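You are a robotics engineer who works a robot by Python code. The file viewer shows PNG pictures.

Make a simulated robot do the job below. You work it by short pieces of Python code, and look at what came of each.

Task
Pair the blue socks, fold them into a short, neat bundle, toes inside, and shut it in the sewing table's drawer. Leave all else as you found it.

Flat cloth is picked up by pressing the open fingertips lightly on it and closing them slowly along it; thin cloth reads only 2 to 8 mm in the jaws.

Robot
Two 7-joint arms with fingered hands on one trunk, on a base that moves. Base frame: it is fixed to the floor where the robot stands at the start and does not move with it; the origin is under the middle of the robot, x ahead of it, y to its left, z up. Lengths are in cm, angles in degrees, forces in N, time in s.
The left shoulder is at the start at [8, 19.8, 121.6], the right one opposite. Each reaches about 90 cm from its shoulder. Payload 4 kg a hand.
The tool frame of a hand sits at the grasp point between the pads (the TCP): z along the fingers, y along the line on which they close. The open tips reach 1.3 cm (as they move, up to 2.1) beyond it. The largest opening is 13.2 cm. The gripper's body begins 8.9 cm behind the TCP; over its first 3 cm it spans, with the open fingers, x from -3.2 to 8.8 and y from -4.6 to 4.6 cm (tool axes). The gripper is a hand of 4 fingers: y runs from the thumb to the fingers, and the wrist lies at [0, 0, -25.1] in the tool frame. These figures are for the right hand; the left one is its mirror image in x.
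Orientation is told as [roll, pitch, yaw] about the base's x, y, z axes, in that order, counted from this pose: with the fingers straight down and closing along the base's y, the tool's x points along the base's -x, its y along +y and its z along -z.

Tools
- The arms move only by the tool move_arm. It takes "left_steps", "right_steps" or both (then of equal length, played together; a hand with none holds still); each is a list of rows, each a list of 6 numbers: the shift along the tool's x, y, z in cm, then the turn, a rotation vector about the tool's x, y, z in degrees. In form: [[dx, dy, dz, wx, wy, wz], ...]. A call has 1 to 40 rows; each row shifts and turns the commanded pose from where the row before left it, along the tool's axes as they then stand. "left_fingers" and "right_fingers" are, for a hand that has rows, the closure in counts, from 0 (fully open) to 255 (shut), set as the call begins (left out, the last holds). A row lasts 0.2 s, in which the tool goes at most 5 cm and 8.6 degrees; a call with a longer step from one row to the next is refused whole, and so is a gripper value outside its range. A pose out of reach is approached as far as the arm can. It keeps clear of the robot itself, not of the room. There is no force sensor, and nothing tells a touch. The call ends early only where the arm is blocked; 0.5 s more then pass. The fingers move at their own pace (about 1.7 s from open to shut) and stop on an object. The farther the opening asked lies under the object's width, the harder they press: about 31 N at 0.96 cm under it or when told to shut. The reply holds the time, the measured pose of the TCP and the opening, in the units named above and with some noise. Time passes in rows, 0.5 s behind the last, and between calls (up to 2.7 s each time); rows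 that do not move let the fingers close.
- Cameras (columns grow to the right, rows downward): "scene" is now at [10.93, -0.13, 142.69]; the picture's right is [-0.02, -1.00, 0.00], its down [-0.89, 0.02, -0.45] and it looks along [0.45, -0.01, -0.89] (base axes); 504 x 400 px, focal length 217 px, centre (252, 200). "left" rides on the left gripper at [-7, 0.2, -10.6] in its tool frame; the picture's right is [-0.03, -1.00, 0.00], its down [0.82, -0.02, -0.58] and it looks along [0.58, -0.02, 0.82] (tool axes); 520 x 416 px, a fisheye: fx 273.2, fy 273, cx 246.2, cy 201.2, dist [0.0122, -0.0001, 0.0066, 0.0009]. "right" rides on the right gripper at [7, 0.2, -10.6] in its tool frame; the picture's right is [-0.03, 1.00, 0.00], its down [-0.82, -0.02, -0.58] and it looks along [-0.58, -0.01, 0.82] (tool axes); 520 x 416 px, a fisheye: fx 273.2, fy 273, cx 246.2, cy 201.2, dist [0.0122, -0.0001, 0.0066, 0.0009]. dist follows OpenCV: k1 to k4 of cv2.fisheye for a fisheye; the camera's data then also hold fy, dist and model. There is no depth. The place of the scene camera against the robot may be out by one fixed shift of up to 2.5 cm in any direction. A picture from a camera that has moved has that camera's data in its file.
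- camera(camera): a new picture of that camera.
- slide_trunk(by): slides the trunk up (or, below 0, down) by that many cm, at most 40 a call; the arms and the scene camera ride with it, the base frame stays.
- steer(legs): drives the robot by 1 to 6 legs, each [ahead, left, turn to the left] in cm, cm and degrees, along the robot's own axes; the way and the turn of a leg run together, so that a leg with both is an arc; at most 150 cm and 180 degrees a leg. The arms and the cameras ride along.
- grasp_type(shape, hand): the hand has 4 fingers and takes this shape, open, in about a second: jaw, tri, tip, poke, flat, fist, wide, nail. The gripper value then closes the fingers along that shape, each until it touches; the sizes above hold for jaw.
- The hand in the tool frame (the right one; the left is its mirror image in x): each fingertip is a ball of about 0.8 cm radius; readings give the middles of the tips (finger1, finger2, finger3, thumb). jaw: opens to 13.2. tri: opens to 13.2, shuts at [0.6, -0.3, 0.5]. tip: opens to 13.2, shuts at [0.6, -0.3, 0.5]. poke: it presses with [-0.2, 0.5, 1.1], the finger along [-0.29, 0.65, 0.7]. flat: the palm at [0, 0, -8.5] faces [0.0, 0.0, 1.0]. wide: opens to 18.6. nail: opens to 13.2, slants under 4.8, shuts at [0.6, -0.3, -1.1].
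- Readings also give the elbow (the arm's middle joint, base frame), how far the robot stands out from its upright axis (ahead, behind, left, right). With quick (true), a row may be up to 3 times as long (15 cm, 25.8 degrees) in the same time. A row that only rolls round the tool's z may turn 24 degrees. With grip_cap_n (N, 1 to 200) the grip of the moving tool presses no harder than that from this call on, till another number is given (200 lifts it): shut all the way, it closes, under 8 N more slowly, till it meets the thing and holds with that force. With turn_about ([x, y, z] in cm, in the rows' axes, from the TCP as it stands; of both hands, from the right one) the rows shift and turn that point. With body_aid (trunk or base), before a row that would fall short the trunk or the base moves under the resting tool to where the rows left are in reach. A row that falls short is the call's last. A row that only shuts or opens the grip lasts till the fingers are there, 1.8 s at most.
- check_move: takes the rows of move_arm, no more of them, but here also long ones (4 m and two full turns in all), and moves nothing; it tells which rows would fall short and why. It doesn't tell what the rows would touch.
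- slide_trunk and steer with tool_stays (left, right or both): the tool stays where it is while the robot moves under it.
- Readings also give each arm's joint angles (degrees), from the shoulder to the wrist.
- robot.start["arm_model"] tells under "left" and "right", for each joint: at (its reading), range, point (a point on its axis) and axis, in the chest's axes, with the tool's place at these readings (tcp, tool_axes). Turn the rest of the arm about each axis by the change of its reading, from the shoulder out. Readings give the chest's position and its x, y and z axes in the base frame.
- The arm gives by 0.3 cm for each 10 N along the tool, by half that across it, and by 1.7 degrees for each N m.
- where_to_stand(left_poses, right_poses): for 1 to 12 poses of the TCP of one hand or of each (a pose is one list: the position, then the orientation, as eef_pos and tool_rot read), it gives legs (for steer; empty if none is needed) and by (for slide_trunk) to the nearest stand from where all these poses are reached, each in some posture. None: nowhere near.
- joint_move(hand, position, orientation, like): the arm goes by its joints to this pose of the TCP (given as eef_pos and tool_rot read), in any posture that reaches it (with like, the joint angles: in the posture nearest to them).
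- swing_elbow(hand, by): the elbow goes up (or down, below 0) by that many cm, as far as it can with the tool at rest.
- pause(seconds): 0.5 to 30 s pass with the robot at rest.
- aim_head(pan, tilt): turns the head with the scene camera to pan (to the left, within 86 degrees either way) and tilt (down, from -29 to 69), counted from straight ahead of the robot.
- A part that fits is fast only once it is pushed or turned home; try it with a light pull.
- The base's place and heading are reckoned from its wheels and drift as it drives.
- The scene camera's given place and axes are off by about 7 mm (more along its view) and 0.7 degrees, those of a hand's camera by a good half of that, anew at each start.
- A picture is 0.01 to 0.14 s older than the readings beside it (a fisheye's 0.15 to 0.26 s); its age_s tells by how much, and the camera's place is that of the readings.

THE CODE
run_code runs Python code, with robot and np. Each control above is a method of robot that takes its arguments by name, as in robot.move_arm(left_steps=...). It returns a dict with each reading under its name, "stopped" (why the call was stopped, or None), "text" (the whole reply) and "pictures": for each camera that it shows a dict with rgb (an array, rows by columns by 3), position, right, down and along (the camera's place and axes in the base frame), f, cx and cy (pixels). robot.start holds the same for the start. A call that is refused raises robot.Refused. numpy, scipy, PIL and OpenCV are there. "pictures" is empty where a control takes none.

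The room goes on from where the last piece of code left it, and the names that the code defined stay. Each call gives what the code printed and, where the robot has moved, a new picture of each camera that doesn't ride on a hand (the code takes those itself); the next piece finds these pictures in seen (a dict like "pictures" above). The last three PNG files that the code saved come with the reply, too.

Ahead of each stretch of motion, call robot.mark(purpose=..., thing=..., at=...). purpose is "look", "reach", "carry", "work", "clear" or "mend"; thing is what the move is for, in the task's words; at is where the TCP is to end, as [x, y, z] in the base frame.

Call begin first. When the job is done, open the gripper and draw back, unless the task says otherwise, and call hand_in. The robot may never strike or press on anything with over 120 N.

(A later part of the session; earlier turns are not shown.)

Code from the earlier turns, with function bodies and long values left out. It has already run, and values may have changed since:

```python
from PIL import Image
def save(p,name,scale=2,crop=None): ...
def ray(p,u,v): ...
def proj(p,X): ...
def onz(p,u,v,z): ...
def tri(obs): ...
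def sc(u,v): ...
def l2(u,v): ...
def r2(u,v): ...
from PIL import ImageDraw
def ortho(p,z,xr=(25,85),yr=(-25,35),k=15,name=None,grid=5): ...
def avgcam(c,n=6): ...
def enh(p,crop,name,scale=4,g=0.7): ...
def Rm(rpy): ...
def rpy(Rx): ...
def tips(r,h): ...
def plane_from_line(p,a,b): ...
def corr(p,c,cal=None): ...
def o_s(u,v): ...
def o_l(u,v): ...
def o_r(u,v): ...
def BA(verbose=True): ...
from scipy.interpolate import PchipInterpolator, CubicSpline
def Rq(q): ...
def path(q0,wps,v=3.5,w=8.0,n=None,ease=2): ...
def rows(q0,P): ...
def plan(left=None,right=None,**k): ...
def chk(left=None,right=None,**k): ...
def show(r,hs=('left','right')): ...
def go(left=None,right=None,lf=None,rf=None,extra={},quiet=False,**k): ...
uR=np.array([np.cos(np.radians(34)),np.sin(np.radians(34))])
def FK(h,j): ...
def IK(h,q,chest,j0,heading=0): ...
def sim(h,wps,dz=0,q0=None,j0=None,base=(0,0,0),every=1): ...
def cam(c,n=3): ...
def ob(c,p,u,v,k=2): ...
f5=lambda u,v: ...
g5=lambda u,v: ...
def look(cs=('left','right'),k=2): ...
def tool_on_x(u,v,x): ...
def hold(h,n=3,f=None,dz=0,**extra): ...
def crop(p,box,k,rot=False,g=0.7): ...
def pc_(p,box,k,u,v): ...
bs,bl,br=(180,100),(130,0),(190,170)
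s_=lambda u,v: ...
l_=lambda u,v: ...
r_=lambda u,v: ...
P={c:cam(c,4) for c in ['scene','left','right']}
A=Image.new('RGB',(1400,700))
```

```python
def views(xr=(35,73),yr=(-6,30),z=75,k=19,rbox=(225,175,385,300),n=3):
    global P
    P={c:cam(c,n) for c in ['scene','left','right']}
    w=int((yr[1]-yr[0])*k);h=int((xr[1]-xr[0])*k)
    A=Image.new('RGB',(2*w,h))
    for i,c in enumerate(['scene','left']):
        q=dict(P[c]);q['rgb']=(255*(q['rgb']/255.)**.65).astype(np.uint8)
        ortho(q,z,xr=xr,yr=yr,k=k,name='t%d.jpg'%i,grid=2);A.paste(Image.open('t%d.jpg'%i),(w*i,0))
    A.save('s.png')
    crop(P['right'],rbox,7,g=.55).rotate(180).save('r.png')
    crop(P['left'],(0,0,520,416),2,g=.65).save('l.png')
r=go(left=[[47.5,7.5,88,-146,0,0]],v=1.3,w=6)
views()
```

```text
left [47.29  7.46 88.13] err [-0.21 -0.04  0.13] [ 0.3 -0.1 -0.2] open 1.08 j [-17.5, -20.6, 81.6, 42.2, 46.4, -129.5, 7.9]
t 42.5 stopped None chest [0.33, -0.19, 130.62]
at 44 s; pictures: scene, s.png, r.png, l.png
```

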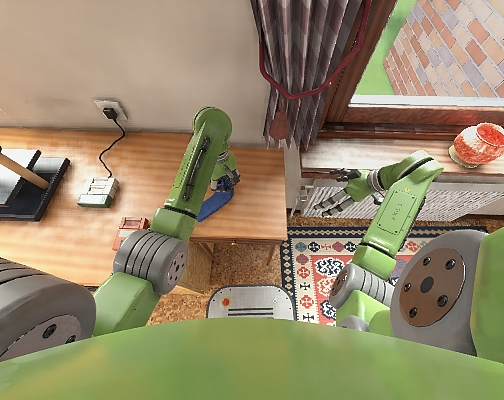

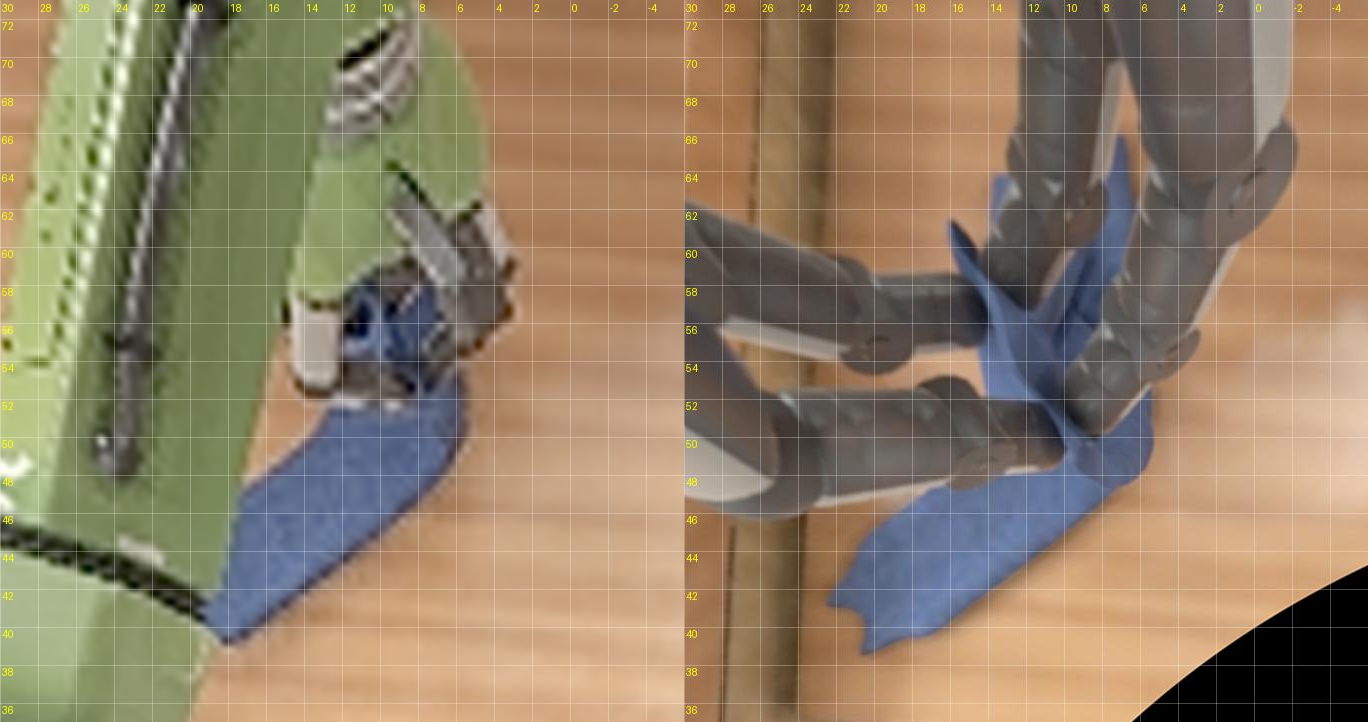

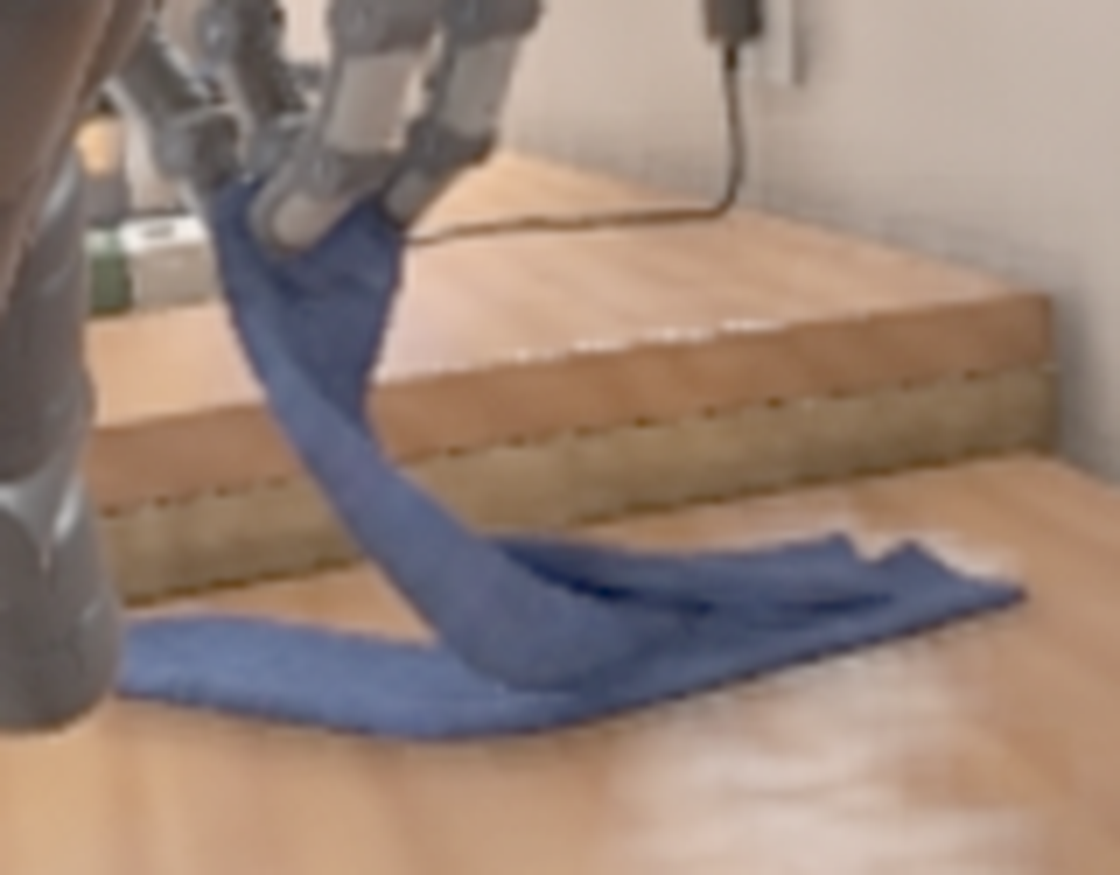

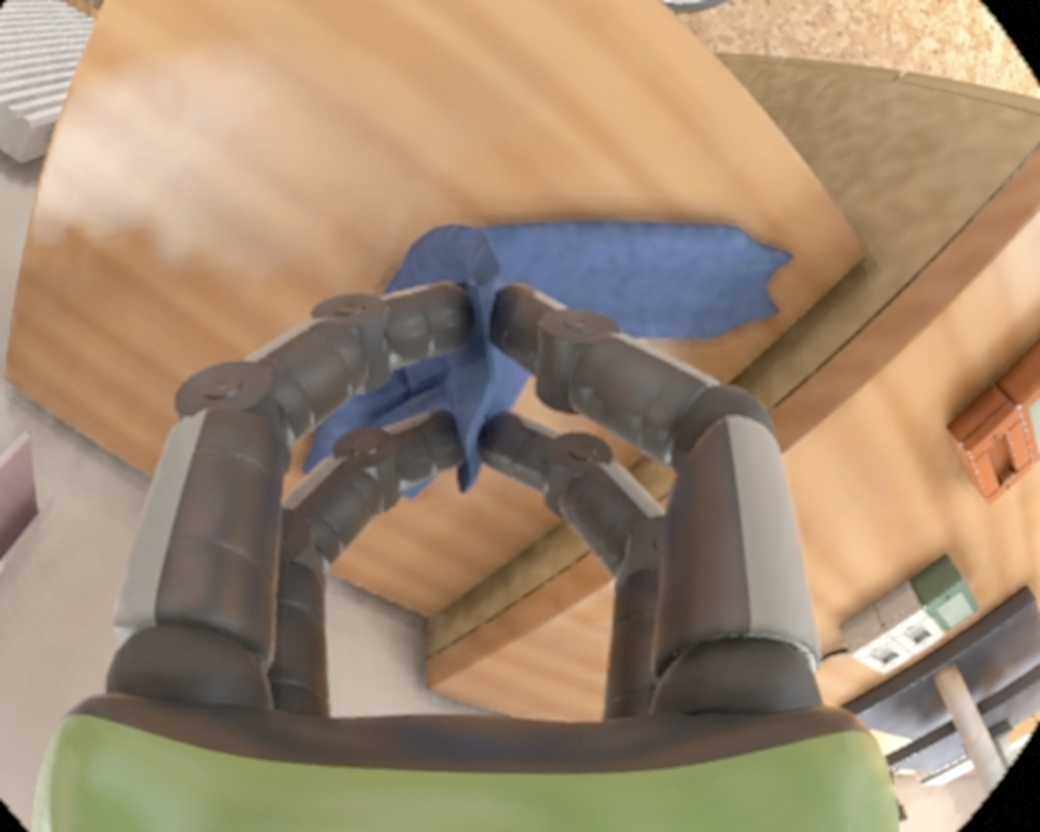

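```python
import time
# flat rest shape = the lower (left) sock; rows from the toe; columns inner, middle, outer
CL=np.array([[39.9,22.3],[42.1,19.3],[44.25,16.3],[46.4,13.3],[48.7,10.5],[52.2,9.1],[55.9,9.15],[59.6,9.4],[63.2,9.65],[66.9,9.95]])
hd=np.radians([36,36,36,36,48,80,93,93,93,92]); hw=[1.7,3.2,3.2,3.2,3.45,3.5,3.2,3.2,3.1,2.85]
REST=np.array([[np.r_[c+s*w_*np.array([np.cos(a),np.sin(a)]),0] for s in (1,0,-1)] for c,a,w_ in zip(CL,hd,hw)]).reshape(-1,3)
def mesh(mode):
    T=[]
    for i in range(9):
        for j in range(2):
            a,b,c,d=3*i+j,3*i+j+1,3*i+3+j,3*i+4+j
            m={0:0,1:1,2:(i+j)%2,3:(i+j+1)%2}[mode]
            T+=[(a,b,d),(a,d,c)] if m==0 else [(a,b,c),(b,d,c)]
    E={}
    for t in T:
        for k in range(3): E.setdefault(tuple(sorted((t[k],t[(k+1)%3]))),[]).append(t[(k+2)%3])
    K=np.zeros((30,30));X=REST
    cot=lambda u,v:u@v/np.linalg.norm(np.cross(u,v))
    for (i,j),o in E.items():
        if len(o)==2:
            k,l=o;e0=X[j]-X[i];e1=X[k]-X[i];e2=X[l]-X[i];e3=X[k]-X[j];e4=X[l]-X[j]
            c1,c2,c3,c4=cot(e0,e1),cot(e0,e2),cot(-e0,e3),cot(-e0,e4)
            v=np.array([c3+c4,c1+c2,-c1-c3,-c2-c4]);A_=.5*(np.linalg.norm(np.cross(e0,e1))+np.linalg.norm(np.cross(e0,e2)))
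            K[np.ix_([i,j,k,l],[i,j,k,l])]+=np.outer(v,v)/A_
    ed=np.array(list(E));cols=[]
    for n,(i,j) in enumerate(ed):
        for c in cols:
            if i not in c[1] and j not in c[1]: c[0].append(n);c[1]|={i,j};break
        else: cols.append([[n],{i,j}])
    return np.array(T),ed,[np.array(c[0]) for c in cols],K
class Cloth:
    def __init__(s,X,lb,mu,mode):
        s.T,s.ed,s.cols,s.K=mesh(mode);s.X=X.copy();s.V=np.zeros_like(X);s.lb=np.array(lb,float);s.mu=np.array(mu,float)
        s.L=np.linalg.norm(REST[s.ed[:,0]]-REST[s.ed[:,1]],axis=1);s.z0=74.8
    def run(s,qs,pin,loc,dur,dt=.002):
        # qs: (B,n,6) poses spread over dur
        B=len(s.X);w=np.ones(30);w[pin]=0;N=int(dur/dt)
        if len(pin):
            G=np.array([[q[:3]+loc@Rq(q).T for q in qq] for qq in qs])
        C=[(s.ed[c,0],s.ed[c,1],s.L[c],(w[s.ed[c,0]]/np.maximum(w[s.ed[c,0]]+w[s.ed[c,1]],1))[:,None],(w[s.ed[c,1]]/np.maximum(w[s.ed[c,0]]+w[s.ed[c,1]],1))[:,None]) for c in s.cols]
        kb=(981*s.lb**3/7.)[:,None,None];X,V=s.X,s.V
        for n in range(N):
            V=V*(1-2.5*dt)-dt*kb*(s.K@(X+.002*V));V[...,2]-=981*dt;Y=X+V*dt
            if len(pin):
                u=(n+1)/N*(G.shape[1]-1);i=min(int(u),G.shape[1]-2);Y[:,pin]=G[:,i]+(u-i)*(G[:,i+1]-G[:,i])
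            for it in range(2):
                for a,b,L_,wa,wb in C:
                    d=Y[:,a]-Y[:,b];l=np.sqrt((d*d).sum(-1));d*=(1-L_/l)[...,None];Y[:,a]-=wa*d;Y[:,b]+=wb*d
            pen=np.maximum(s.z0-Y[...,2],0)*w;Y[...,2]+=pen;d=Y[...,:2]-X[...,:2];l=np.sqrt((d*d).sum(-1))+1e-12
            Y[...,:2]-=d*np.minimum(1,s.mu[:,None]*pen/l)[...,None]
            V=(Y-X)/dt;X=Y
        s.X,s.V=X,V
PIN=[3,4,5,6,7,8]
LOC=np.array([[3.2,0,-2.2],[0,0,-2.2],[-3.2,0,-2.2],[3.2,0,1.5],[0,0,1.5],[-3.2,0,1.5]])
def start_state():
    q=np.array([42.3,-6.85,76.3,-236,0,0]);Rt=Rq(q)
    u0=np.array([.588,-.809]);v0=np.array([.809,.588]);sv=np.stack([(REST[:,:2]-CL[2])@u0,(REST[:,:2]-CL[2])@v0],1)
    X=np.zeros((30,3));X[:,:2]=q[:2]+sv[:,:1]*uR+sv[:,1:]*Rt[:2,0];X[:,2]=74.8
    X[PIN]=q[:3]+LOC@Rt.T;X[:3]=X[3:6]*[1,1,0]+[0,0,74.9];X[:3,:2]=X[1,:2]+(X[:3,:2]-X[1,:2])*.53-.4*uR
    return q,X
def seg(cl,q0,wps,rate=2.,rest=1.):
    B=len(cl.X);multi=np.ndim(wps[0])==2
    Ps=[np.vstack([q0 if np.ndim(q0)==1 else q0[b],path(q0 if np.ndim(q0)==1 else q0[b],wps[b],n=30)]) for b in range(B)] if multi else [np.vstack([q0,path(q0,wps,n=30)])]*B
    Ps=np.array(Ps);cl.run(Ps,PIN,LOC,rate)
    if rest: cl.run(Ps[:,[-1,-1]],PIN,LOC,rest)
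    return Ps[:,-1] if multi else Ps[0,-1]
t0=time.time();np.set_printoptions(suppress=True,linewidth=200)
for mode in range(4):
    q,X=start_state();lbs=[1.0,1.4,1.8,2.3,2.8]
    cl=Cloth(np.array([X]*5),lbs,[.5]*5,mode)
    q=seg(cl,q,[[43,-6.3,80,-236,0,0],[48,-3.5,92,-238,0,0],[53.9,0,104,-236,0,0]],3,2.5)
    for b in range(5): print(mode,lbs[b],cl.X[b,27].round(1),cl.X[b,29].round(1))
print(time.time()-t0,'seen: (52.3,-3.8,79.9) and (57.6,-3.7,78.1)')
```

```text
0 1.0 [57.1 -6.7 80.7] [56.9 -1.5 78.9]
0 1.4 [58.6 -7.2 80.8] [57.  -2.1 78.9]
0 1.8 [60.   0.1 80.9] [56.6 -4.  78.8]
0 2.3 [51.8 -7.1 81.2] [56.2 -4.3 78.9]
0 2.8 [62.2 -1.7 81.6] [57.6 -3.9 78.9]
1 1.0 [61.8 -1.1 81.2] [57.1 -3.3 78.8]
1 1.4 [58.5 -9.2 81.5] [57.  -4.4 78.9]
1 1.8 [58.5 -9.6 81.7] [57.2 -4.8 78.9]
1 2.3 [63.2 -2.8 81.9] [58.4 -3.6 79. ]
1 2.8 [63.8 -3.6 82.4] [59.1 -4.  79.2]
2 1.0 [60.3 -5.  80.8] [56.1 -2.1 78.9]
2 1.4 [60.7 -0.3 81. ] [56.5 -3.5 78.8]
2 1.8 [61.4 -1.  81.1] [56.8 -3.4 78.8]
2 2.3 [62.  -1.5 81.3] [57.2 -3.3 78.8]
2 2.8 [62.6 -2.1 81.6] [57.8 -3.5 78.9]
3 1.0 [59.9 -5.1 80.9] [54.8 -3.5 79. ]
3 1.4 [56.2 -7.8 81. ] [57.2 -2.5 79. ]
3 1.8 [55.1 -8.  81.1] [57.5 -3.3 79. ]
3 2.3 [51.3 -6.7 81.4] [56.1 -4.8 79. ]
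3 2.8 [51.8 -8.3 81.9] [55.9 -5.5 79.1]
6.353246688842773 seen: (52.3,-3.8,79.9) and (57.6,-3.7,78.1)
at 44 s; pictures: none, as the robot has not moved
```

```python
ENS={}
for mode in range(4):
    q,X=start_state();par=[(lb,mu) for lb in [1.4,1.7,2.0,2.3,2.6,3.0,3.5] for mu in [.3,.6]]
    cl=Cloth(np.array([X]*len(par)),[p[0] for p in par],[p[1] for p in par],mode)
    q=seg(cl,q,[[43,-6.3,80,-236,0,0],[48,-3.5,92,-238,0,0],[53.9,0,104,-236,0,0]],3,.1)
    # nudge to the side seen
    for _ in range(12):
        cl.V[:,[21,24,27],:2]+=np.array([-9,-2.]); cl.run(np.array([[q,q]]*len(par)),PIN,LOC,.05)
    cl.run(np.array([[q,q]]*len(par)),PIN,LOC,3)
    H=cl.X.copy()
    q=seg(cl,q,[[59,4.5,103.5,-192,0,0],[63.15,9.05,102.3,-149,0,0]],3.4,2);H2=cl.X.copy()
    q=seg(cl,q,[[62.9,9.1,99.8,-149,0,0],[59.2,9.1,95.5,-148,0,0],[52.9,10,89.3,-146,0,0]],2.6,.5);H3=cl.X.copy()
    q=seg(cl,q,[[47.3,7.5,88.1,-146,0,0]],1.4,.5)
    ENS[mode]=(cl,par,q)
    for b,p in enumerate(par): print(mode,p,H[b,27].round(1),H[b,29].round(1),'|',H3[b,27,:2].round(1),H3[b,29,:2].round(1),'|',cl.X[b,27,:2].round(1),cl.X[b,29,:2].round(1))
print('seen (52.3,-3.8,79.9) (57.6,-3.7,78.1) | (63.5,7.5) (66.7,11.8) | (64,8.5) (63.7,13.7)')
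```

```text
0 (1.4, 0.3) [57.5 -7.3 80.9] [57.  -2.  78.9] | [61.4 15. ] [62.4  9.4] | [55.8 13. ] [57.7  7.6]
0 (1.4, 0.6) [51.4 -4.4 80.8] [56.8 -3.9 78.9] | [66.1  8. ] [64.4  8.9] | [61.5 10.1] [61.9  9. ]
0 (1.7, 0.3) [51.4 -5.2 80.9] [56.6 -3.9 78.8] | [61.3  6.9] [61.2 12.6] | [56.4  7. ] [55.  12.5]
0 (1.7, 0.6) [51.4 -5.2 80.9] [56.6 -3.9 78.8] | [68.4  9.8] [65.8 10. ] | [63.4  9.7] [64.2 10.7]
0 (2.0, 0.3) [60.5 -0.1 81.1] [56.8 -3.8 78.8] | [61.1 14.7] [62.9  9.2] | [55.8 12.5] [57.9  7.2]
0 (2.0, 0.6) [51.6 -6.1 81. ] [56.4 -4.1 78.8] | [68.  10.7] [66.3 10.5] | [64.2  8.1] [62.8 13.6]
0 (2.3, 0.3) [51.8 -7.  81.2] [56.2 -4.3 78.9] | [62.9  7.2] [61.8 12.8] | [56.7  7.4] [55.8 13. ]
0 (2.3, 0.6) [51.8 -7.  81.2] [56.2 -4.3 78.9] | [68.1 11.4] [67.7 11.3] | [64.9  7.8] [63.1 13.3]
0 (2.6, 0.3) [52.1 -7.8 81.4] [56.2 -4.7 78.9] | [67.9 17.4] [68.8 11.7] | [62.9 15.3] [64.9 10. ]
0 (2.6, 0.6) [52.1 -7.8 81.4] [56.2 -4.7 78.9] | [65.7 21.3] [68.6 16.4] | [61.5 17.7] [64.2 12.7]
0 (3.0, 0.3) [62.5 -2.1 81.7] [57.9 -4.1 79. ] | [68.7 16.6] [70. 11.] | [63.5 14.4] [65.2  9. ]
0 (3.0, 0.6) [62.5 -2.1 81.7] [57.9 -4.1 79. ] | [68.  13.7] [67.5 12.9] | [62.7 16. ] [65.  10.8]
0 (3.5, 0.3) [63.3 -3.1 82.2] [58.7 -4.5 79.2] | [71.9  8.3] [70.2 11.4] | [66.5  5.7] [65.3  7.3]
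0 (3.5, 0.6) [63.3 -3.1 82.2] [58.7 -4.5 79.2] | [67.9 18.5] [69.7 13.1] | [63.1 15.6] [65.2 10.3]
1 (1.4, 0.3) [62.2 -1.5 81.4] [57.4 -3.2 78.8] | [65.7 15.9] [60.9 12.9] | [63.6 13. ] [58.  12.6]
1 (1.4, 0.6) [52.2 -8.3 81.4] [55.6 -4.4 78.8] | [69.5  9.5] [68.2 10.2] | [65.7  8.5] [65.6 10.6]
1 (1.7, 0.3) [52.5 -8.7 81.5] [55.5 -4.7 78.9] | [70.1 14.3] [68.5  8.8] | [62.9  9.5] [59.   5.4]
1 (1.7, 0.6) [52.5 -8.7 81.5] [55.5 -4.7 78.9] | [70.8  8. ] [67.4  9.7] | [65.5  7.7] [62.2  9.5]
1 (2.0, 0.3) [62.9 -2.3 81.7] [58.  -3.3 78.9] | [64.2 18.4] [66.7 13.3] | [61.8 17. ] [64.1 11.8]
1 (2.0, 0.6) [62.9 -2.3 81.7] [58.  -3.3 78.9] | [63.6 17.9] [66.5 12.9] | [62.1 16.9] [64.6 11.8]
1 (2.3, 0.3) [63.2 -2.7 81.9] [58.4 -3.5 79. ] | [66.9 18.3] [67.6 12.6] | [62.  16.9] [64.3 11.7]
1 (2.3, 0.6) [63.2 -2.7 81.9] [58.4 -3.5 79. ] | [65.  18.7] [66.8 13.3] | [61.7 17.7] [64.4 12.7]
1 (2.6, 0.3) [63.6 -3.2 82.2] [58.8 -3.8 79.1] | [67.  19.1] [68.2 13.5] | [62. 17.] [64.4 11.8]
1 (2.6, 0.6) [63.6 -3.2 82.2] [58.8 -3.8 79.1] | [66.2 19.2] [67.1 13.5] | [61.5 18. ] [64.3 13.1]
1 (3.0, 0.3) [64.  -4.  82.6] [59.4 -4.3 79.3] | [70.6 10.1] [69.  15.5] | [64.7 11.5] [62.3 16.7]
1 (3.0, 0.6) [64.  -4.  82.6] [59.4 -4.3 79.3] | [68.4 16.8] [69.4 11.2] | [63.1 15.7] [65.2 10.4]
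1 (3.5, 0.3) [64.5 -5.2 83.1] [60.1 -5.  79.5] | [70.7 11.2] [68.7 16.5] | [64.3 13. ] [61.5 18. ]
1 (3.5, 0.6) [64.5 -5.2 83.1] [60.1 -5.  79.5] | [72.2  7.9] [70.2 12.7] | [65.9  7.9] [64.5 13.4]
2 (1.4, 0.3) [60.7 -0.4 81. ] [56.5 -3.5 78.8] | [60.6 15.1] [62.6  9.7] | [55.3 12.9] [58.2  8. ]
2 (1.4, 0.6) [60.7 -0.4 81. ] [56.5 -3.5 78.8] | [64.2 15.8] [64.4 12.8] | [63.  15.6] [61.3 12.2]
2 (1.7, 0.3) [61.2 -0.8 81.1] [56.7 -3.3 78.8] | [61.1 15.3] [62.7  9.8] | [55.5 13.2] [57.8  7.9]
2 (1.7, 0.6) [61.2 -0.8 81.1] [56.7 -3.3 78.8] | [64.9 16.5] [64.6 12.9] | [62.8 16. ] [61.2 12.6]
2 (2.0, 0.3) [61.7 -1.2 81.2] [56.9 -3.3 78.8] | [68.6 16.6] [66.2 13.7] | [62.9 15.4] [61.1 12.1]
2 (2.0, 0.6) [61.7 -1.2 81.2] [56.9 -3.3 78.8] | [65.2 16.8] [64.6 13. ] | [62.9 15.9] [61.2 12.5]
2 (2.3, 0.3) [62.  -1.6 81.3] [57.2 -3.3 78.8] | [68.4 17. ] [66.2 13.9] | [62.9 15.5] [61.1 12.2]
2 (2.3, 0.6) [62.  -1.6 81.3] [57.2 -3.3 78.8] | [65.6 17.3] [64.6 13.4] | [62.9 16. ] [61.2 12.6]
2 (2.6, 0.3) [62.4 -1.9 81.5] [57.5 -3.4 78.9] | [68.4 17.1] [66.2 14. ] | [63.  15.5] [61.2 12.2]
2 (2.6, 0.6) [62.4 -1.9 81.5] [57.6 -3.4 78.9] | [68.3 17.3] [66.2 14.2] | [63.  15.9] [61.3 12.4]
2 (3.0, 0.3) [62.8 -2.3 81.7] [58.  -3.7 78.9] | [69.1 16.2] [66.8 13.1] | [63.5 14.8] [61.5 11.5]
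2 (3.0, 0.6) [62.8 -2.3 81.7] [58.  -3.7 78.9] | [69.2 16. ] [66.9 13. ] | [63.5 14.9] [61.7 11.6]
2 (3.5, 0.3) [63.5 -3.2 82.2] [58.7 -4.1 79.1] | [70.8  7.6] [69.9 13.3] | [65.  11.3] [62.7 16.6]
2 (3.5, 0.6) [63.5 -3.2 82.2] [58.7 -4.1 79.1] | [72.7  6.5] [70.8 10.9] | [66.1  6.5] [65.1 12.1]
3 (1.4, 0.3) [51.2 -4.2 80.9] [56.6 -4.1 79. ] | [64.8  6.9] [62.8 12.2] | [60.6 11.1] [57.3 11.9]
3 (1.4, 0.6) [51.2 -4.2 80.9] [56.5 -4.1 79. ] | [65.1  6. ] [67.1 11.3] | [63.8  6.3] [63.7 12. ]
3 (1.7, 0.3) [51.2 -4.9 81. ] [56.4 -4.2 79. ] | [67.   6.2] [68.  11.8] | [63.4  7.4] [62.6 13. ]
3 (1.7, 0.6) [51.2 -4.9 81. ] [56.4 -4.2 79. ] | [67.3  5.6] [67.1 11.3] | [63.9  5.2] [64.1 10.9]
3 (2.0, 0.3) [51.2 -5.7 81.2] [56.3 -4.4 79. ] | [67.8  6. ] [68.4 11.7] | [63.7  7.4] [62.8 13. ]
3 (2.0, 0.6) [51.2 -5.7 81.2] [56.3 -4.4 79. ] | [69.   5.5] [67.7 11. ] | [65.3  4.6] [65.3 10.3]
3 (2.3, 0.3) [51.3 -6.6 81.4] [56.1 -4.7 79. ] | [61.8 11.8] [66.7 13.5] | [58.2 11.9] [63.8 12. ]
3 (2.3, 0.6) [51.3 -6.6 81.4] [56.1 -4.7 79. ] | [66.8 18.4] [68.2 12.9] | [62.1 16.8] [64.5 11.7]
3 (2.6, 0.3) [51.5 -7.6 81.7] [55.9 -5.1 79. ] | [68.2 17. ] [68.9 11.3] | [62.7 15.6] [64.7 10.3]
3 (2.6, 0.6) [51.5 -7.6 81.7] [55.9 -5.1 79. ] | [67.9 17.3] [68.4 11.6] | [62.5 16.3] [64.7 11.1]
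3 (3.0, 0.3) [52.1 -9.  82.1] [55.9 -5.9 79.2] | [68.5 17. ] [69.5 11.4] | [63.  15.3] [65.   9.9]
3 (3.0, 0.6) [52.1 -9.  82.1] [55.9 -5.9 79.2] | [67.6 18.6] [69.  13.1] | [62.3 16.6] [64.7 11.4]
3 (3.5, 0.3) [64.  -3.4 82.7] [59.5 -4.7 79.4] | [70.5 10.8] [68.5 16.1] | [64.  13.2] [61.1 18.1]
3 (3.5, 0.6) [64.  -3.4 82.7] [59.5 -4.7 79.4] | [71.6 12.5] [68.9 14. ] | [65.9  6.8] [64.5 12.4]
seen (52.3,-3.8,79.9) (57.6,-3.7,78.1) | (63.5,7.5) (66.7,11.8) | (64,8.5) (63.7,13.7)
at 44 s; pictures: none, as the robot has not moved
```

```python
import os
print(os.cpu_count())
def draw(Xs,T,name,k=7,cols=6,labels=None):
    W_,H_=int(42*k),int(42*k);n=len(Xs);I=Image.new('RGB',(W_*min(cols,n),H_*((n-1)//cols+1)),'white');d=ImageDraw.Draw(I)
    for m,X in enumerate(Xs):
        ox,oy=W_*(m%cols),H_*(m//cols);f=lambda p:(ox+(30-p[1])*k,oy+(77-p[0])*k)
        d.polygon([f(REST[i]) for i in list(range(0,30,3))+list(range(29,0,-3))],fill=(215,215,215))
        Tm=T[m] if isinstance(T,list) else T
        for t in sorted(Tm.tolist(),key=lambda t:X[t,2].mean()):
            s=np.cross(X[t[1]]-X[t[0]],X[t[2]]-X[t[0]])[2]*np.cross(REST[t[1]]-REST[t[0]],REST[t[2]]-REST[t[0]])[2]
            d.polygon([f(X[i]) for i in t],fill=(90,130,220) if s>0 else (220,110,90),outline='black')
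        d.rectangle([ox,oy,ox+W_,oy+H_],outline='black')
        if labels: d.text((ox+3,oy+3),str(labels[m]),fill='black')
    I.save(name)
SEL={3:[0,1,2,3,4,5],0:[3,5,7]}
def members(rep=1):
    out=[]
    for m,idx in SEL.items():
        cl,par,q=ENS[m]
        out.append(Cloth(np.repeat(cl.X[idx],rep,0),np.repeat([par[i][0] for i in idx],rep),np.repeat([par[i][1] for i in idx],rep),m))
    return out
qn=np.array([47.3,7.5,88.1,-146,0,0])
Xs=[];Ts=[]
stages=[[] for _ in range(4)];Ts=[]
for cl in members():
    stages[0]+=list(cl.X.copy());Ts+=[cl.T]*len(cl.X)
    q=seg(cl,qn,[[54,8,100,-140,0,0],[60,8,103,-80,-5,0],[68,9,103,0,-20,0]],4,2);stages[1]+=list(cl.X.copy())
    q=seg(cl,q,[[68,9,99,0,-20,0],[62,9,94,0,-15,0],[54,9,88,-30,-5,0]],3,.3);stages[2]+=list(cl.X.copy())
    q=seg(cl,q,[[48,11,83,-90,0,0],[44.2,16.3,76.5,-144,0,0]],3,.5);stages[3]+=list(cl.X.copy())
draw(sum(stages,[]),Ts*4,'s.png',k=4.2,cols=9)
print(np.array(stages[1])[:,[27,29]].round(1).reshape(-1,6))
```

```text
2
[[64.3 13.2 79.2 66.8  8.5 77.1]
 [64.3 13.2 79.2 66.8  8.5 77.1]
 [63.7 13.1 79.3 66.6  8.7 77.1]
 [63.7 13.1 79.3 66.6  8.7 77.1]
 [63.  13.  79.4 66.2  8.9 77.1]
 [63.  13.  79.4 66.2  8.9 77.1]
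 [64.9 13.7 79.2 66.3  8.6 77.1]
 [63.8 13.5 79.4 66.2  8.9 77.1]
 [62.8 13.2 79.6 65.9  9.2 77.1]]
at 44 s; pictures: s.png
```

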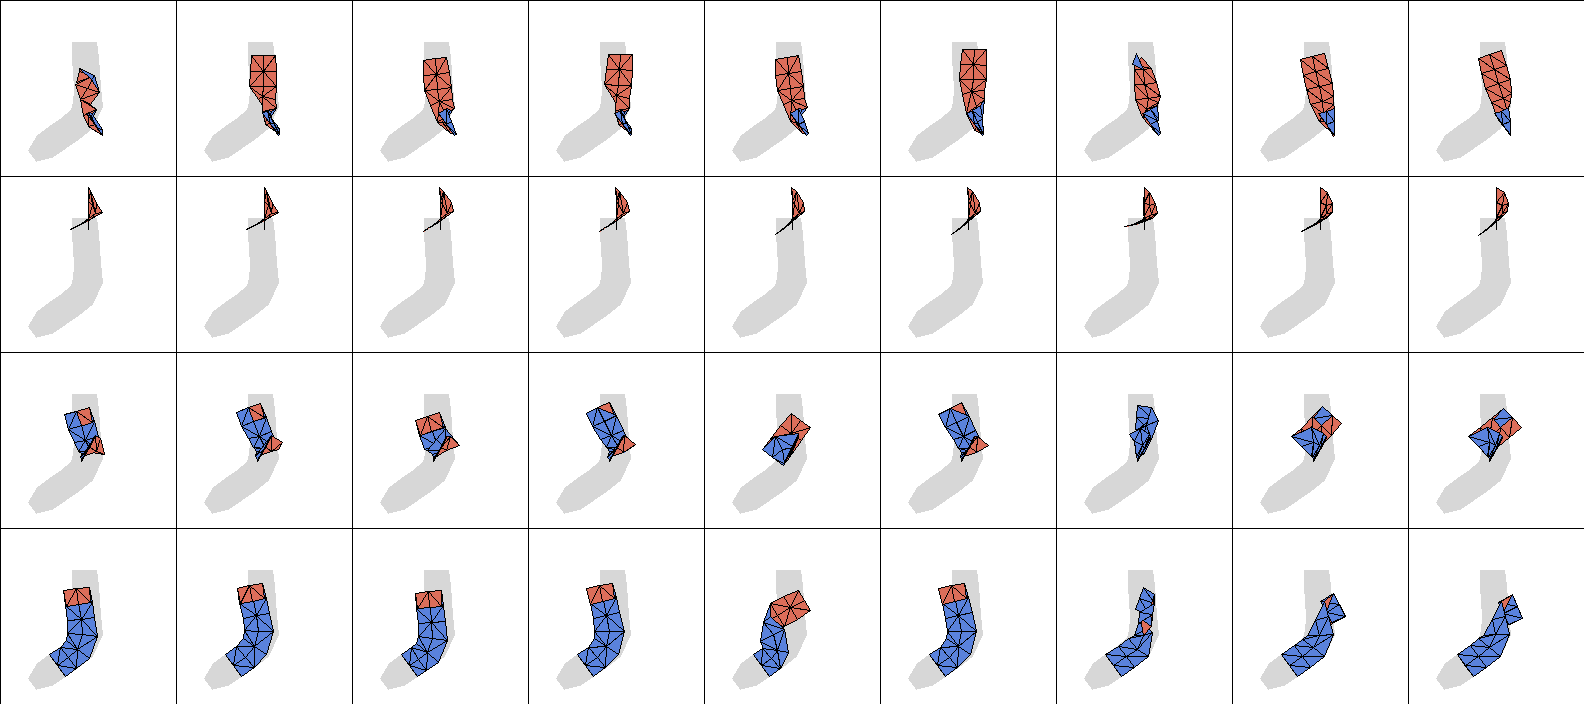

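```python
LOC=np.array([[3.2,0,-1.8],[0,0,-1.8],[-3.2,0,-1.8],[3.2,0,1.9],[0,0,1.9],[-3.2,0,1.9]])
SEL={3:[1,2,3,4],0:[3,5,7]}
HANG=members();qh=np.array([66,8,104,0,-15,0.])
for cl in HANG:
    seg(cl,qn,[[54,8,100,-140,0,0],[60,8,104,-80,-5,0],list(qh)],4,3)
qf=np.array([44.25,16.3,77,-144,0,0.])
def traj(x):
    W=np.vstack([qh,x.reshape(-1,6),qf]);t=np.r_[0,1.2,2.2,3.4,4.6,5.8,7.]
    return PchipInterpolator(t,W)(np.linspace(0,7,29))
def rollout(xs,noise=0,rng=np.random.default_rng(0)):
    Tq=np.array([traj(x) for x in xs]);out=[];Ts=[]
    for h in HANG:
        m=len(h.X);c=Cloth.__new__(Cloth);c.__dict__.update(h.__dict__)
        c.X=np.tile(h.X,(len(xs),1,1));c.V=np.zeros_like(c.X);c.lb=np.tile(h.lb,len(xs));c.mu=np.tile(h.mu,len(xs))
        qq=np.repeat(Tq,m,0)
        if noise: qq=qq+rng.normal(0,1,(len(qq),1,6))*np.array([.5,.5,.6,8,0,0])*noise*np.sin(np.linspace(0,np.pi,29))[None,:,None]**.3
        c.run(np.concatenate([qq,qq[:,-1:],qq[:,-1:]],1),PIN,LOC,7.5,dt=.003)
        out.append(c.X.reshape(len(xs),m,30,3));Ts+=[h.T]*m
    return np.concatenate(out,1),Ts
def cost(X): return (np.linalg.norm(X[...,9:,:2]-REST[9:,:2],axis=-1).mean(-1)+ (X[...,9:,2]-74.8).mean(-1)*2)
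lo=np.array([[55,2,100,-60,-30,-20],[50,2,94,-60,-30,-20],[45,0,86,-120,-30,-20],[40,0,79,-170,-25,-25],[38,4,77,-180,-20,-20]],float).ravel()
hi=np.array([[69,17,105,15,-15,20],[68,18,102,15,-10,20],[64,18,98,15,0,20],[58,18,92,15,15,25],[52,18,86,-40,20,20]],float).ravel()
mu_=np.array([[69,7,101.5,10,-20,0],[64,8,98,10,-15,0],[57,9,92,-5,-10,0],[51,9,85,-60,0,0],[46,12,80,-120,0,0]],float).ravel()
sg=np.tile([2,2.5,1.5,18,6,6],5).astype(float);sg[2]=.8
rng=np.random.default_rng(1)
def cem(it,N=40):
    global mu_,sg,best
    for _ in range(it):
        xs=np.clip(mu_+sg*rng.normal(size=(N,30)),lo,hi);xs[0]=mu_
        X,Ts=rollout(xs,1,rng);c=cost(X).mean(1);o=np.argsort(c)[:8]
        print(c[0].round(2),c[o].round(2));mu_=.3*mu_+.7*xs[o].mean(0);sg=.7*sg+.3*xs[o].std(0)
t0=time.time();cem(6);print(time.time()-t0);print(mu_.reshape(-1,6).round(1))
X,Ts=rollout([mu_]);draw(list(X[0]),Ts,'s.png',k=5,cols=7)
```

```text
4.13 [2.92 3.63 3.83 3.96 4.13 4.46 4.52 4.56]
3.14 [0.95 2.37 2.88 3.09 3.14 3.33 3.33 3.43]
3.47 [2.   2.02 2.18 2.91 2.92 3.21 3.22 3.33]
4.04 [1.12 1.76 2.22 2.35 2.36 2.72 2.77 2.84]
2.39 [1.31 1.52 1.72 1.88 2.14 2.27 2.28 2.3 ]
3.78 [0.64 1.27 1.42 1.6  1.91 2.01 2.1  2.18]
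83.89692687988281
[[  68.8    8.9  101.3    5.9  -23.8   -1.7]
 [  64.8    8.6   96.8  -11.6  -16.4    0.4]
 [  58.9    8.5   91.3  -16.9  -15.8    0.3]
 [  51.6    8.4   84.8  -70.6    1.6    4.7]
 [  44.9   10.8   81.2 -119.     2.7    7.3]]
at 44 s; pictures: s.png
```

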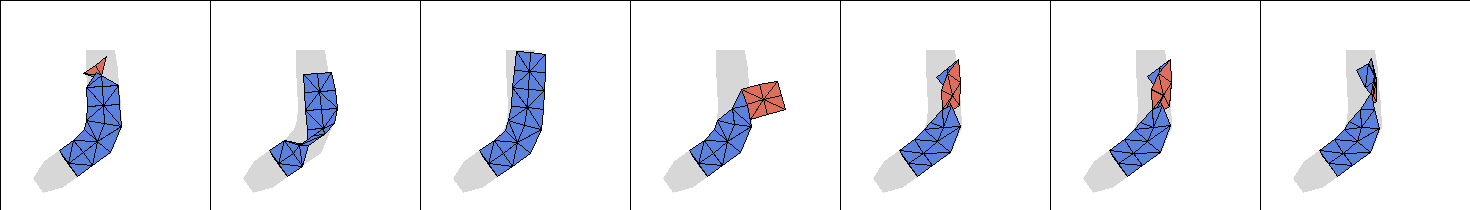

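```python
import threading
LOG=[]
def cem(it,N=48):
    global mu_,sg
    for _ in range(it):
        xs=np.clip(mu_+sg*rng.normal(size=(N,30)),lo,hi);xs[0]=mu_
        if LOG: xs[1:5]=LOG[-1][0][:4]
        X,Ts=rollout(xs,1,rng);c=cost(X).mean(1);o=np.argsort(c)[:8];LOG.append((xs[o],c[o]))
        print(c[:5].round(2),c[o].round(2));mu_=.3*mu_+.7*xs[o].mean(0);sg=.8*sg+.2*xs[o].std(0)
t0=time.time();cem(12);print(time.time()-t0);print(mu_.reshape(-1,6).round(1));print(sg.reshape(-1,6).round(1))
X,Ts=rollout([mu_]*4,1,rng);draw(list(X.reshape(-1,30,3)),Ts*4,'s.png',k=5,cols=7)
```

```text
[2.84 4.05 2.93 2.73 2.11] [1.07 1.39 1.78 1.85 1.87 2.05 2.07 2.11]
[2.48 2.96 3.5  2.27 3.33] [0.73 1.16 1.34 1.51 1.55 1.63 1.7  1.81]
[3.25 2.42 1.3  0.9  3.04] [0.9  1.22 1.24 1.29 1.3  1.33 1.34 1.6 ]
[1.04 1.96 1.93 2.01 2.77] [0.54 0.77 0.93 1.04 1.09 1.09 1.21 1.22]
[0.95 1.34 1.26 1.96 2.88] [0.41 0.42 0.54 0.64 0.69 0.76 0.77 0.95]
[1.3  0.26 0.68 1.36 0.64] [0.26 0.36 0.37 0.43 0.47 0.6  0.64 0.68]
[0.55 0.91 0.7  0.52 0.48] [0.17 0.25 0.26 0.44 0.48 0.52 0.55 0.7 ]
[0.27 1.24 1.02 0.42 0.37] [0.27 0.35 0.37 0.39 0.41 0.42 0.43 0.48]
[0.35 0.23 1.   0.43 0.68] [0.15 0.23 0.27 0.33 0.35 0.35 0.43 0.5 ]
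[0.85 0.58 0.84 0.81 1.43] [0.22 0.24 0.26 0.29 0.3  0.34 0.36 0.44]
[0.41 0.69 0.72 0.9  1.12] [0.18 0.33 0.4  0.4  0.41 0.41 0.43 0.45]
[0.24 0.63 1.12 0.62 0.9 ] [0.24 0.29 0.31 0.32 0.33 0.42 0.43 0.43]
188.56079268455505
[[  68.7   12.7  101.8   -6.2  -26.    -3.5]
 [  65.6    6.8   96.8    4.2  -16.8    4.9]
 [  58.6    1.9   91.8  -20.6  -17.1   -3.5]
 [  51.8    5.6   84.3  -92.6    0.1   10.7]
 [  45.6    9.3   82.3 -123.9   -2.9    8.6]]
[[0.2 0.8 0.3 4.9 2.1 2.5]
 [1.5 1.3 0.7 7.5 3.2 3.2]
 [1.1 1.3 0.5 6.8 1.8 3.4]
 [1.  0.9 0.6 9.9 2.3 3.3]
 [0.5 1.  0.6 8.2 4.3 2.7]]
at 44 s; pictures: s.png
```

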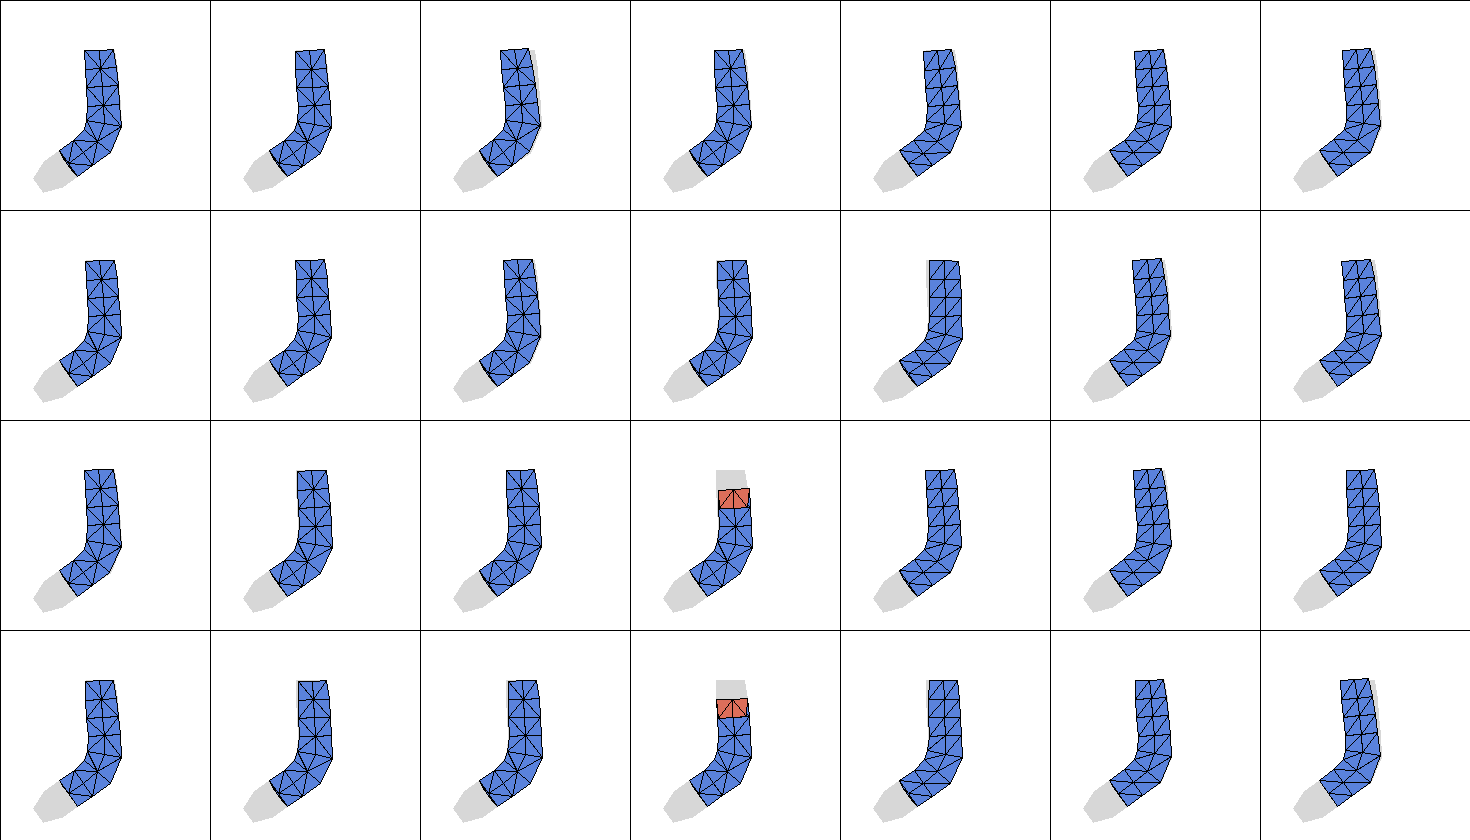

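```python
Wm=mu_.reshape(-1,6).round(1)
def inter(X,T,ed):
    n=0
    for i,j in ed:
        for t in T:
            if i in t or j in t: continue
            M=np.stack([X[t[1]]-X[t[0]],X[t[2]]-X[t[0]],X[i]-X[j]],1)
            if abs(np.linalg.det(M))<1e-3: continue
            a,b,c=np.linalg.solve(M,X[i]-X[t[0]])
            n+=(a>0 and b>0 and a+b<1 and 0.02<c<.98)
    return n
UP=[[54,9,99,-135,0,0],[61,11,104,-75,-12,0],list(Wm[0]+[0,0,1.7,0,0,0])]
def trial(Wm,name):
    stages=[[] for _ in range(6)];Ts=[]
    for cl in members():
        Ts+=[cl.T]*len(cl.X)
        q=seg(cl,qn,UP,4.5,3);stages[0]+=list(cl.X.copy())
        for k,(w_,T_) in enumerate([(Wm[:2],2),(Wm[2:3],1.5),(Wm[3:4],2.2),(Wm[4:5],1.3),([qf],1.5)]):
            q=seg(cl,q,[list(x) for x in w_],T_,.4);stages[k+1]+=list(cl.X.copy())
    draw(sum(stages,[]),Ts*6,name,k=4.5,cols=7);print(cost(np.array(stages[-1])).round(2));return stages
stg=trial(Wm,'s.png');print(np.array(stg[0])[:,[27,29]].round(1).reshape(-1,6))
chk(left=UP,v=4,w=8)
c=chk(left=UP+[list(x) for x in Wm]+[list(qf)],v=6,w=16)
```

```text
[0.06 1.09 0.11 1.09 0.11 0.03 0.13]
[[65.6 16.7 79.3 68.8 12.4 77.2]
 [65.  16.6 79.4 68.5 12.7 77.2]
 [65.  16.6 79.4 68.5 12.7 77.2]
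 [64.3 16.3 79.6 68.2 12.9 77.2]
 [65.6 17.  79.4 68.2 12.5 77.2]
 [64.8 16.9 79.5 68.  12.9 77.2]
 [63.8 16.3 79.7 67.8 13.1 77.2]]
22 every row is in reach
left fingertips at the last pose, as now bent (base frame): [[70.3, 13.1, 104.3], [67.2, 13.7, 102.7], [67.0, 12.0, 102.5], [70.2, 11.5, 104.0]]
25 every row is in reach
left fingertips at the last pose, as now bent (base frame): [[43.1, 14.7, 76.9], [46.1, 16.6, 76.8], [45.1, 18.0, 76.8], [42.2, 16.0, 76.8]]
at 47 s; pictures: scene, s.png
```

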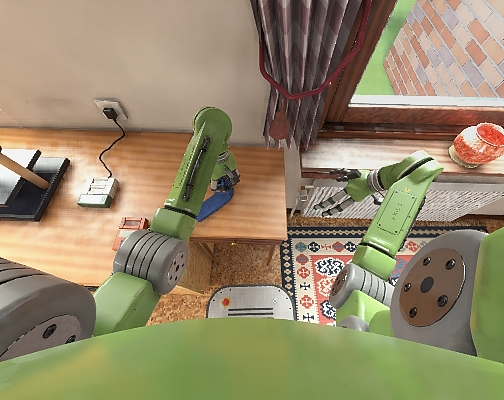

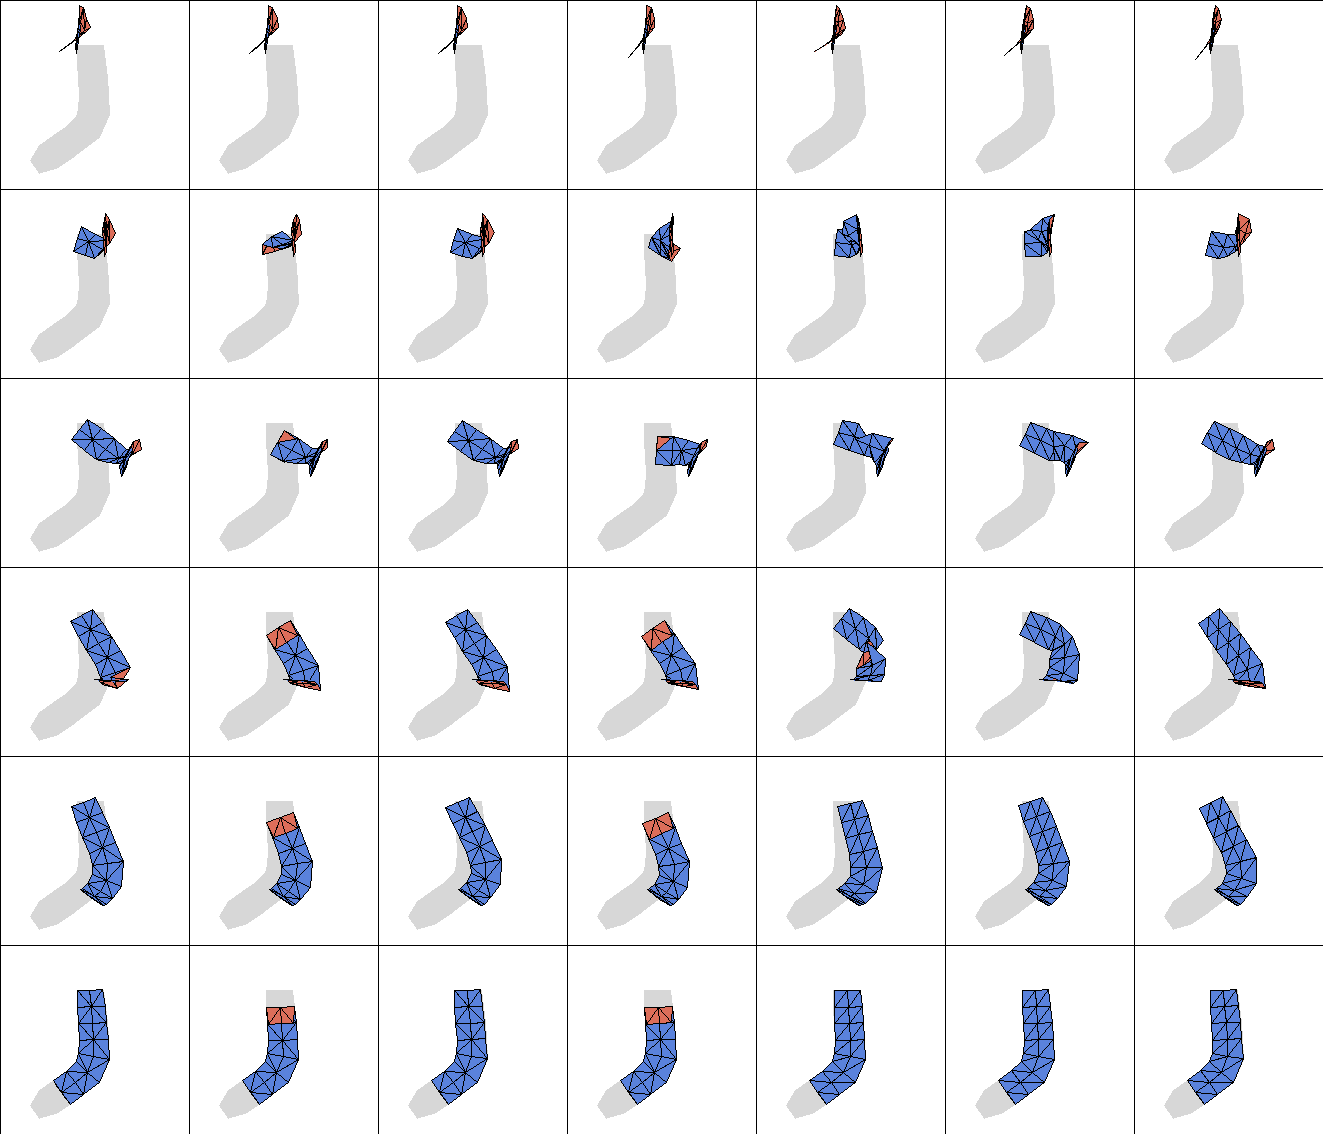

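```python
robot.mark(purpose="mend",thing="right blue sock, which landed with a half twist",at=[44.2,16.3,77])
r=go(left=[[54,9,99,-135,0,0],[61,11,104,-75,-12,0],[68.5,12.7,104,-6,-26,-3.5]],v=2.8,w=7,ease=3)
```

```text
left [ 68.57  12.65 104.15] err [ 0.07 -0.05  0.15] [ 0.4  0.1 -0.3] open 1.06 j [-9.9, 12.9, 80.5, 18.5, 25.2, -105.0, 125.4]
t 52.6 stopped None chest [0.4, -0.19, 130.58]
at 53 s; pictures: scene
```

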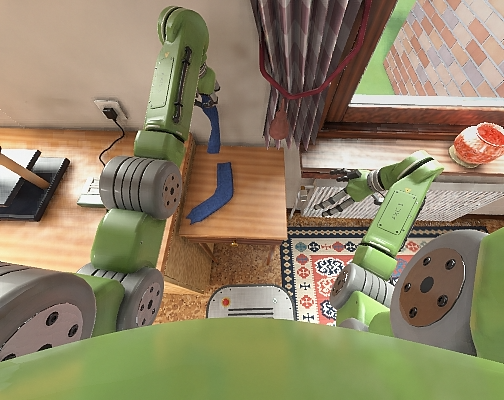

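```python
P={c:cam(c,1) for c in ['scene','left','right']}
bs,bl,br=(180,80),(130,0),(190,170)
crop(P['scene'],(180,80,290,210),8).save('s.png')
crop(P['left'],(130,0,400,260),4).save('l.png')
crop(P['right'],(190,170,380,370),5,g=.55).save('r.png')
```

```text
at 55 s; pictures: s.png, l.png, r.png
```

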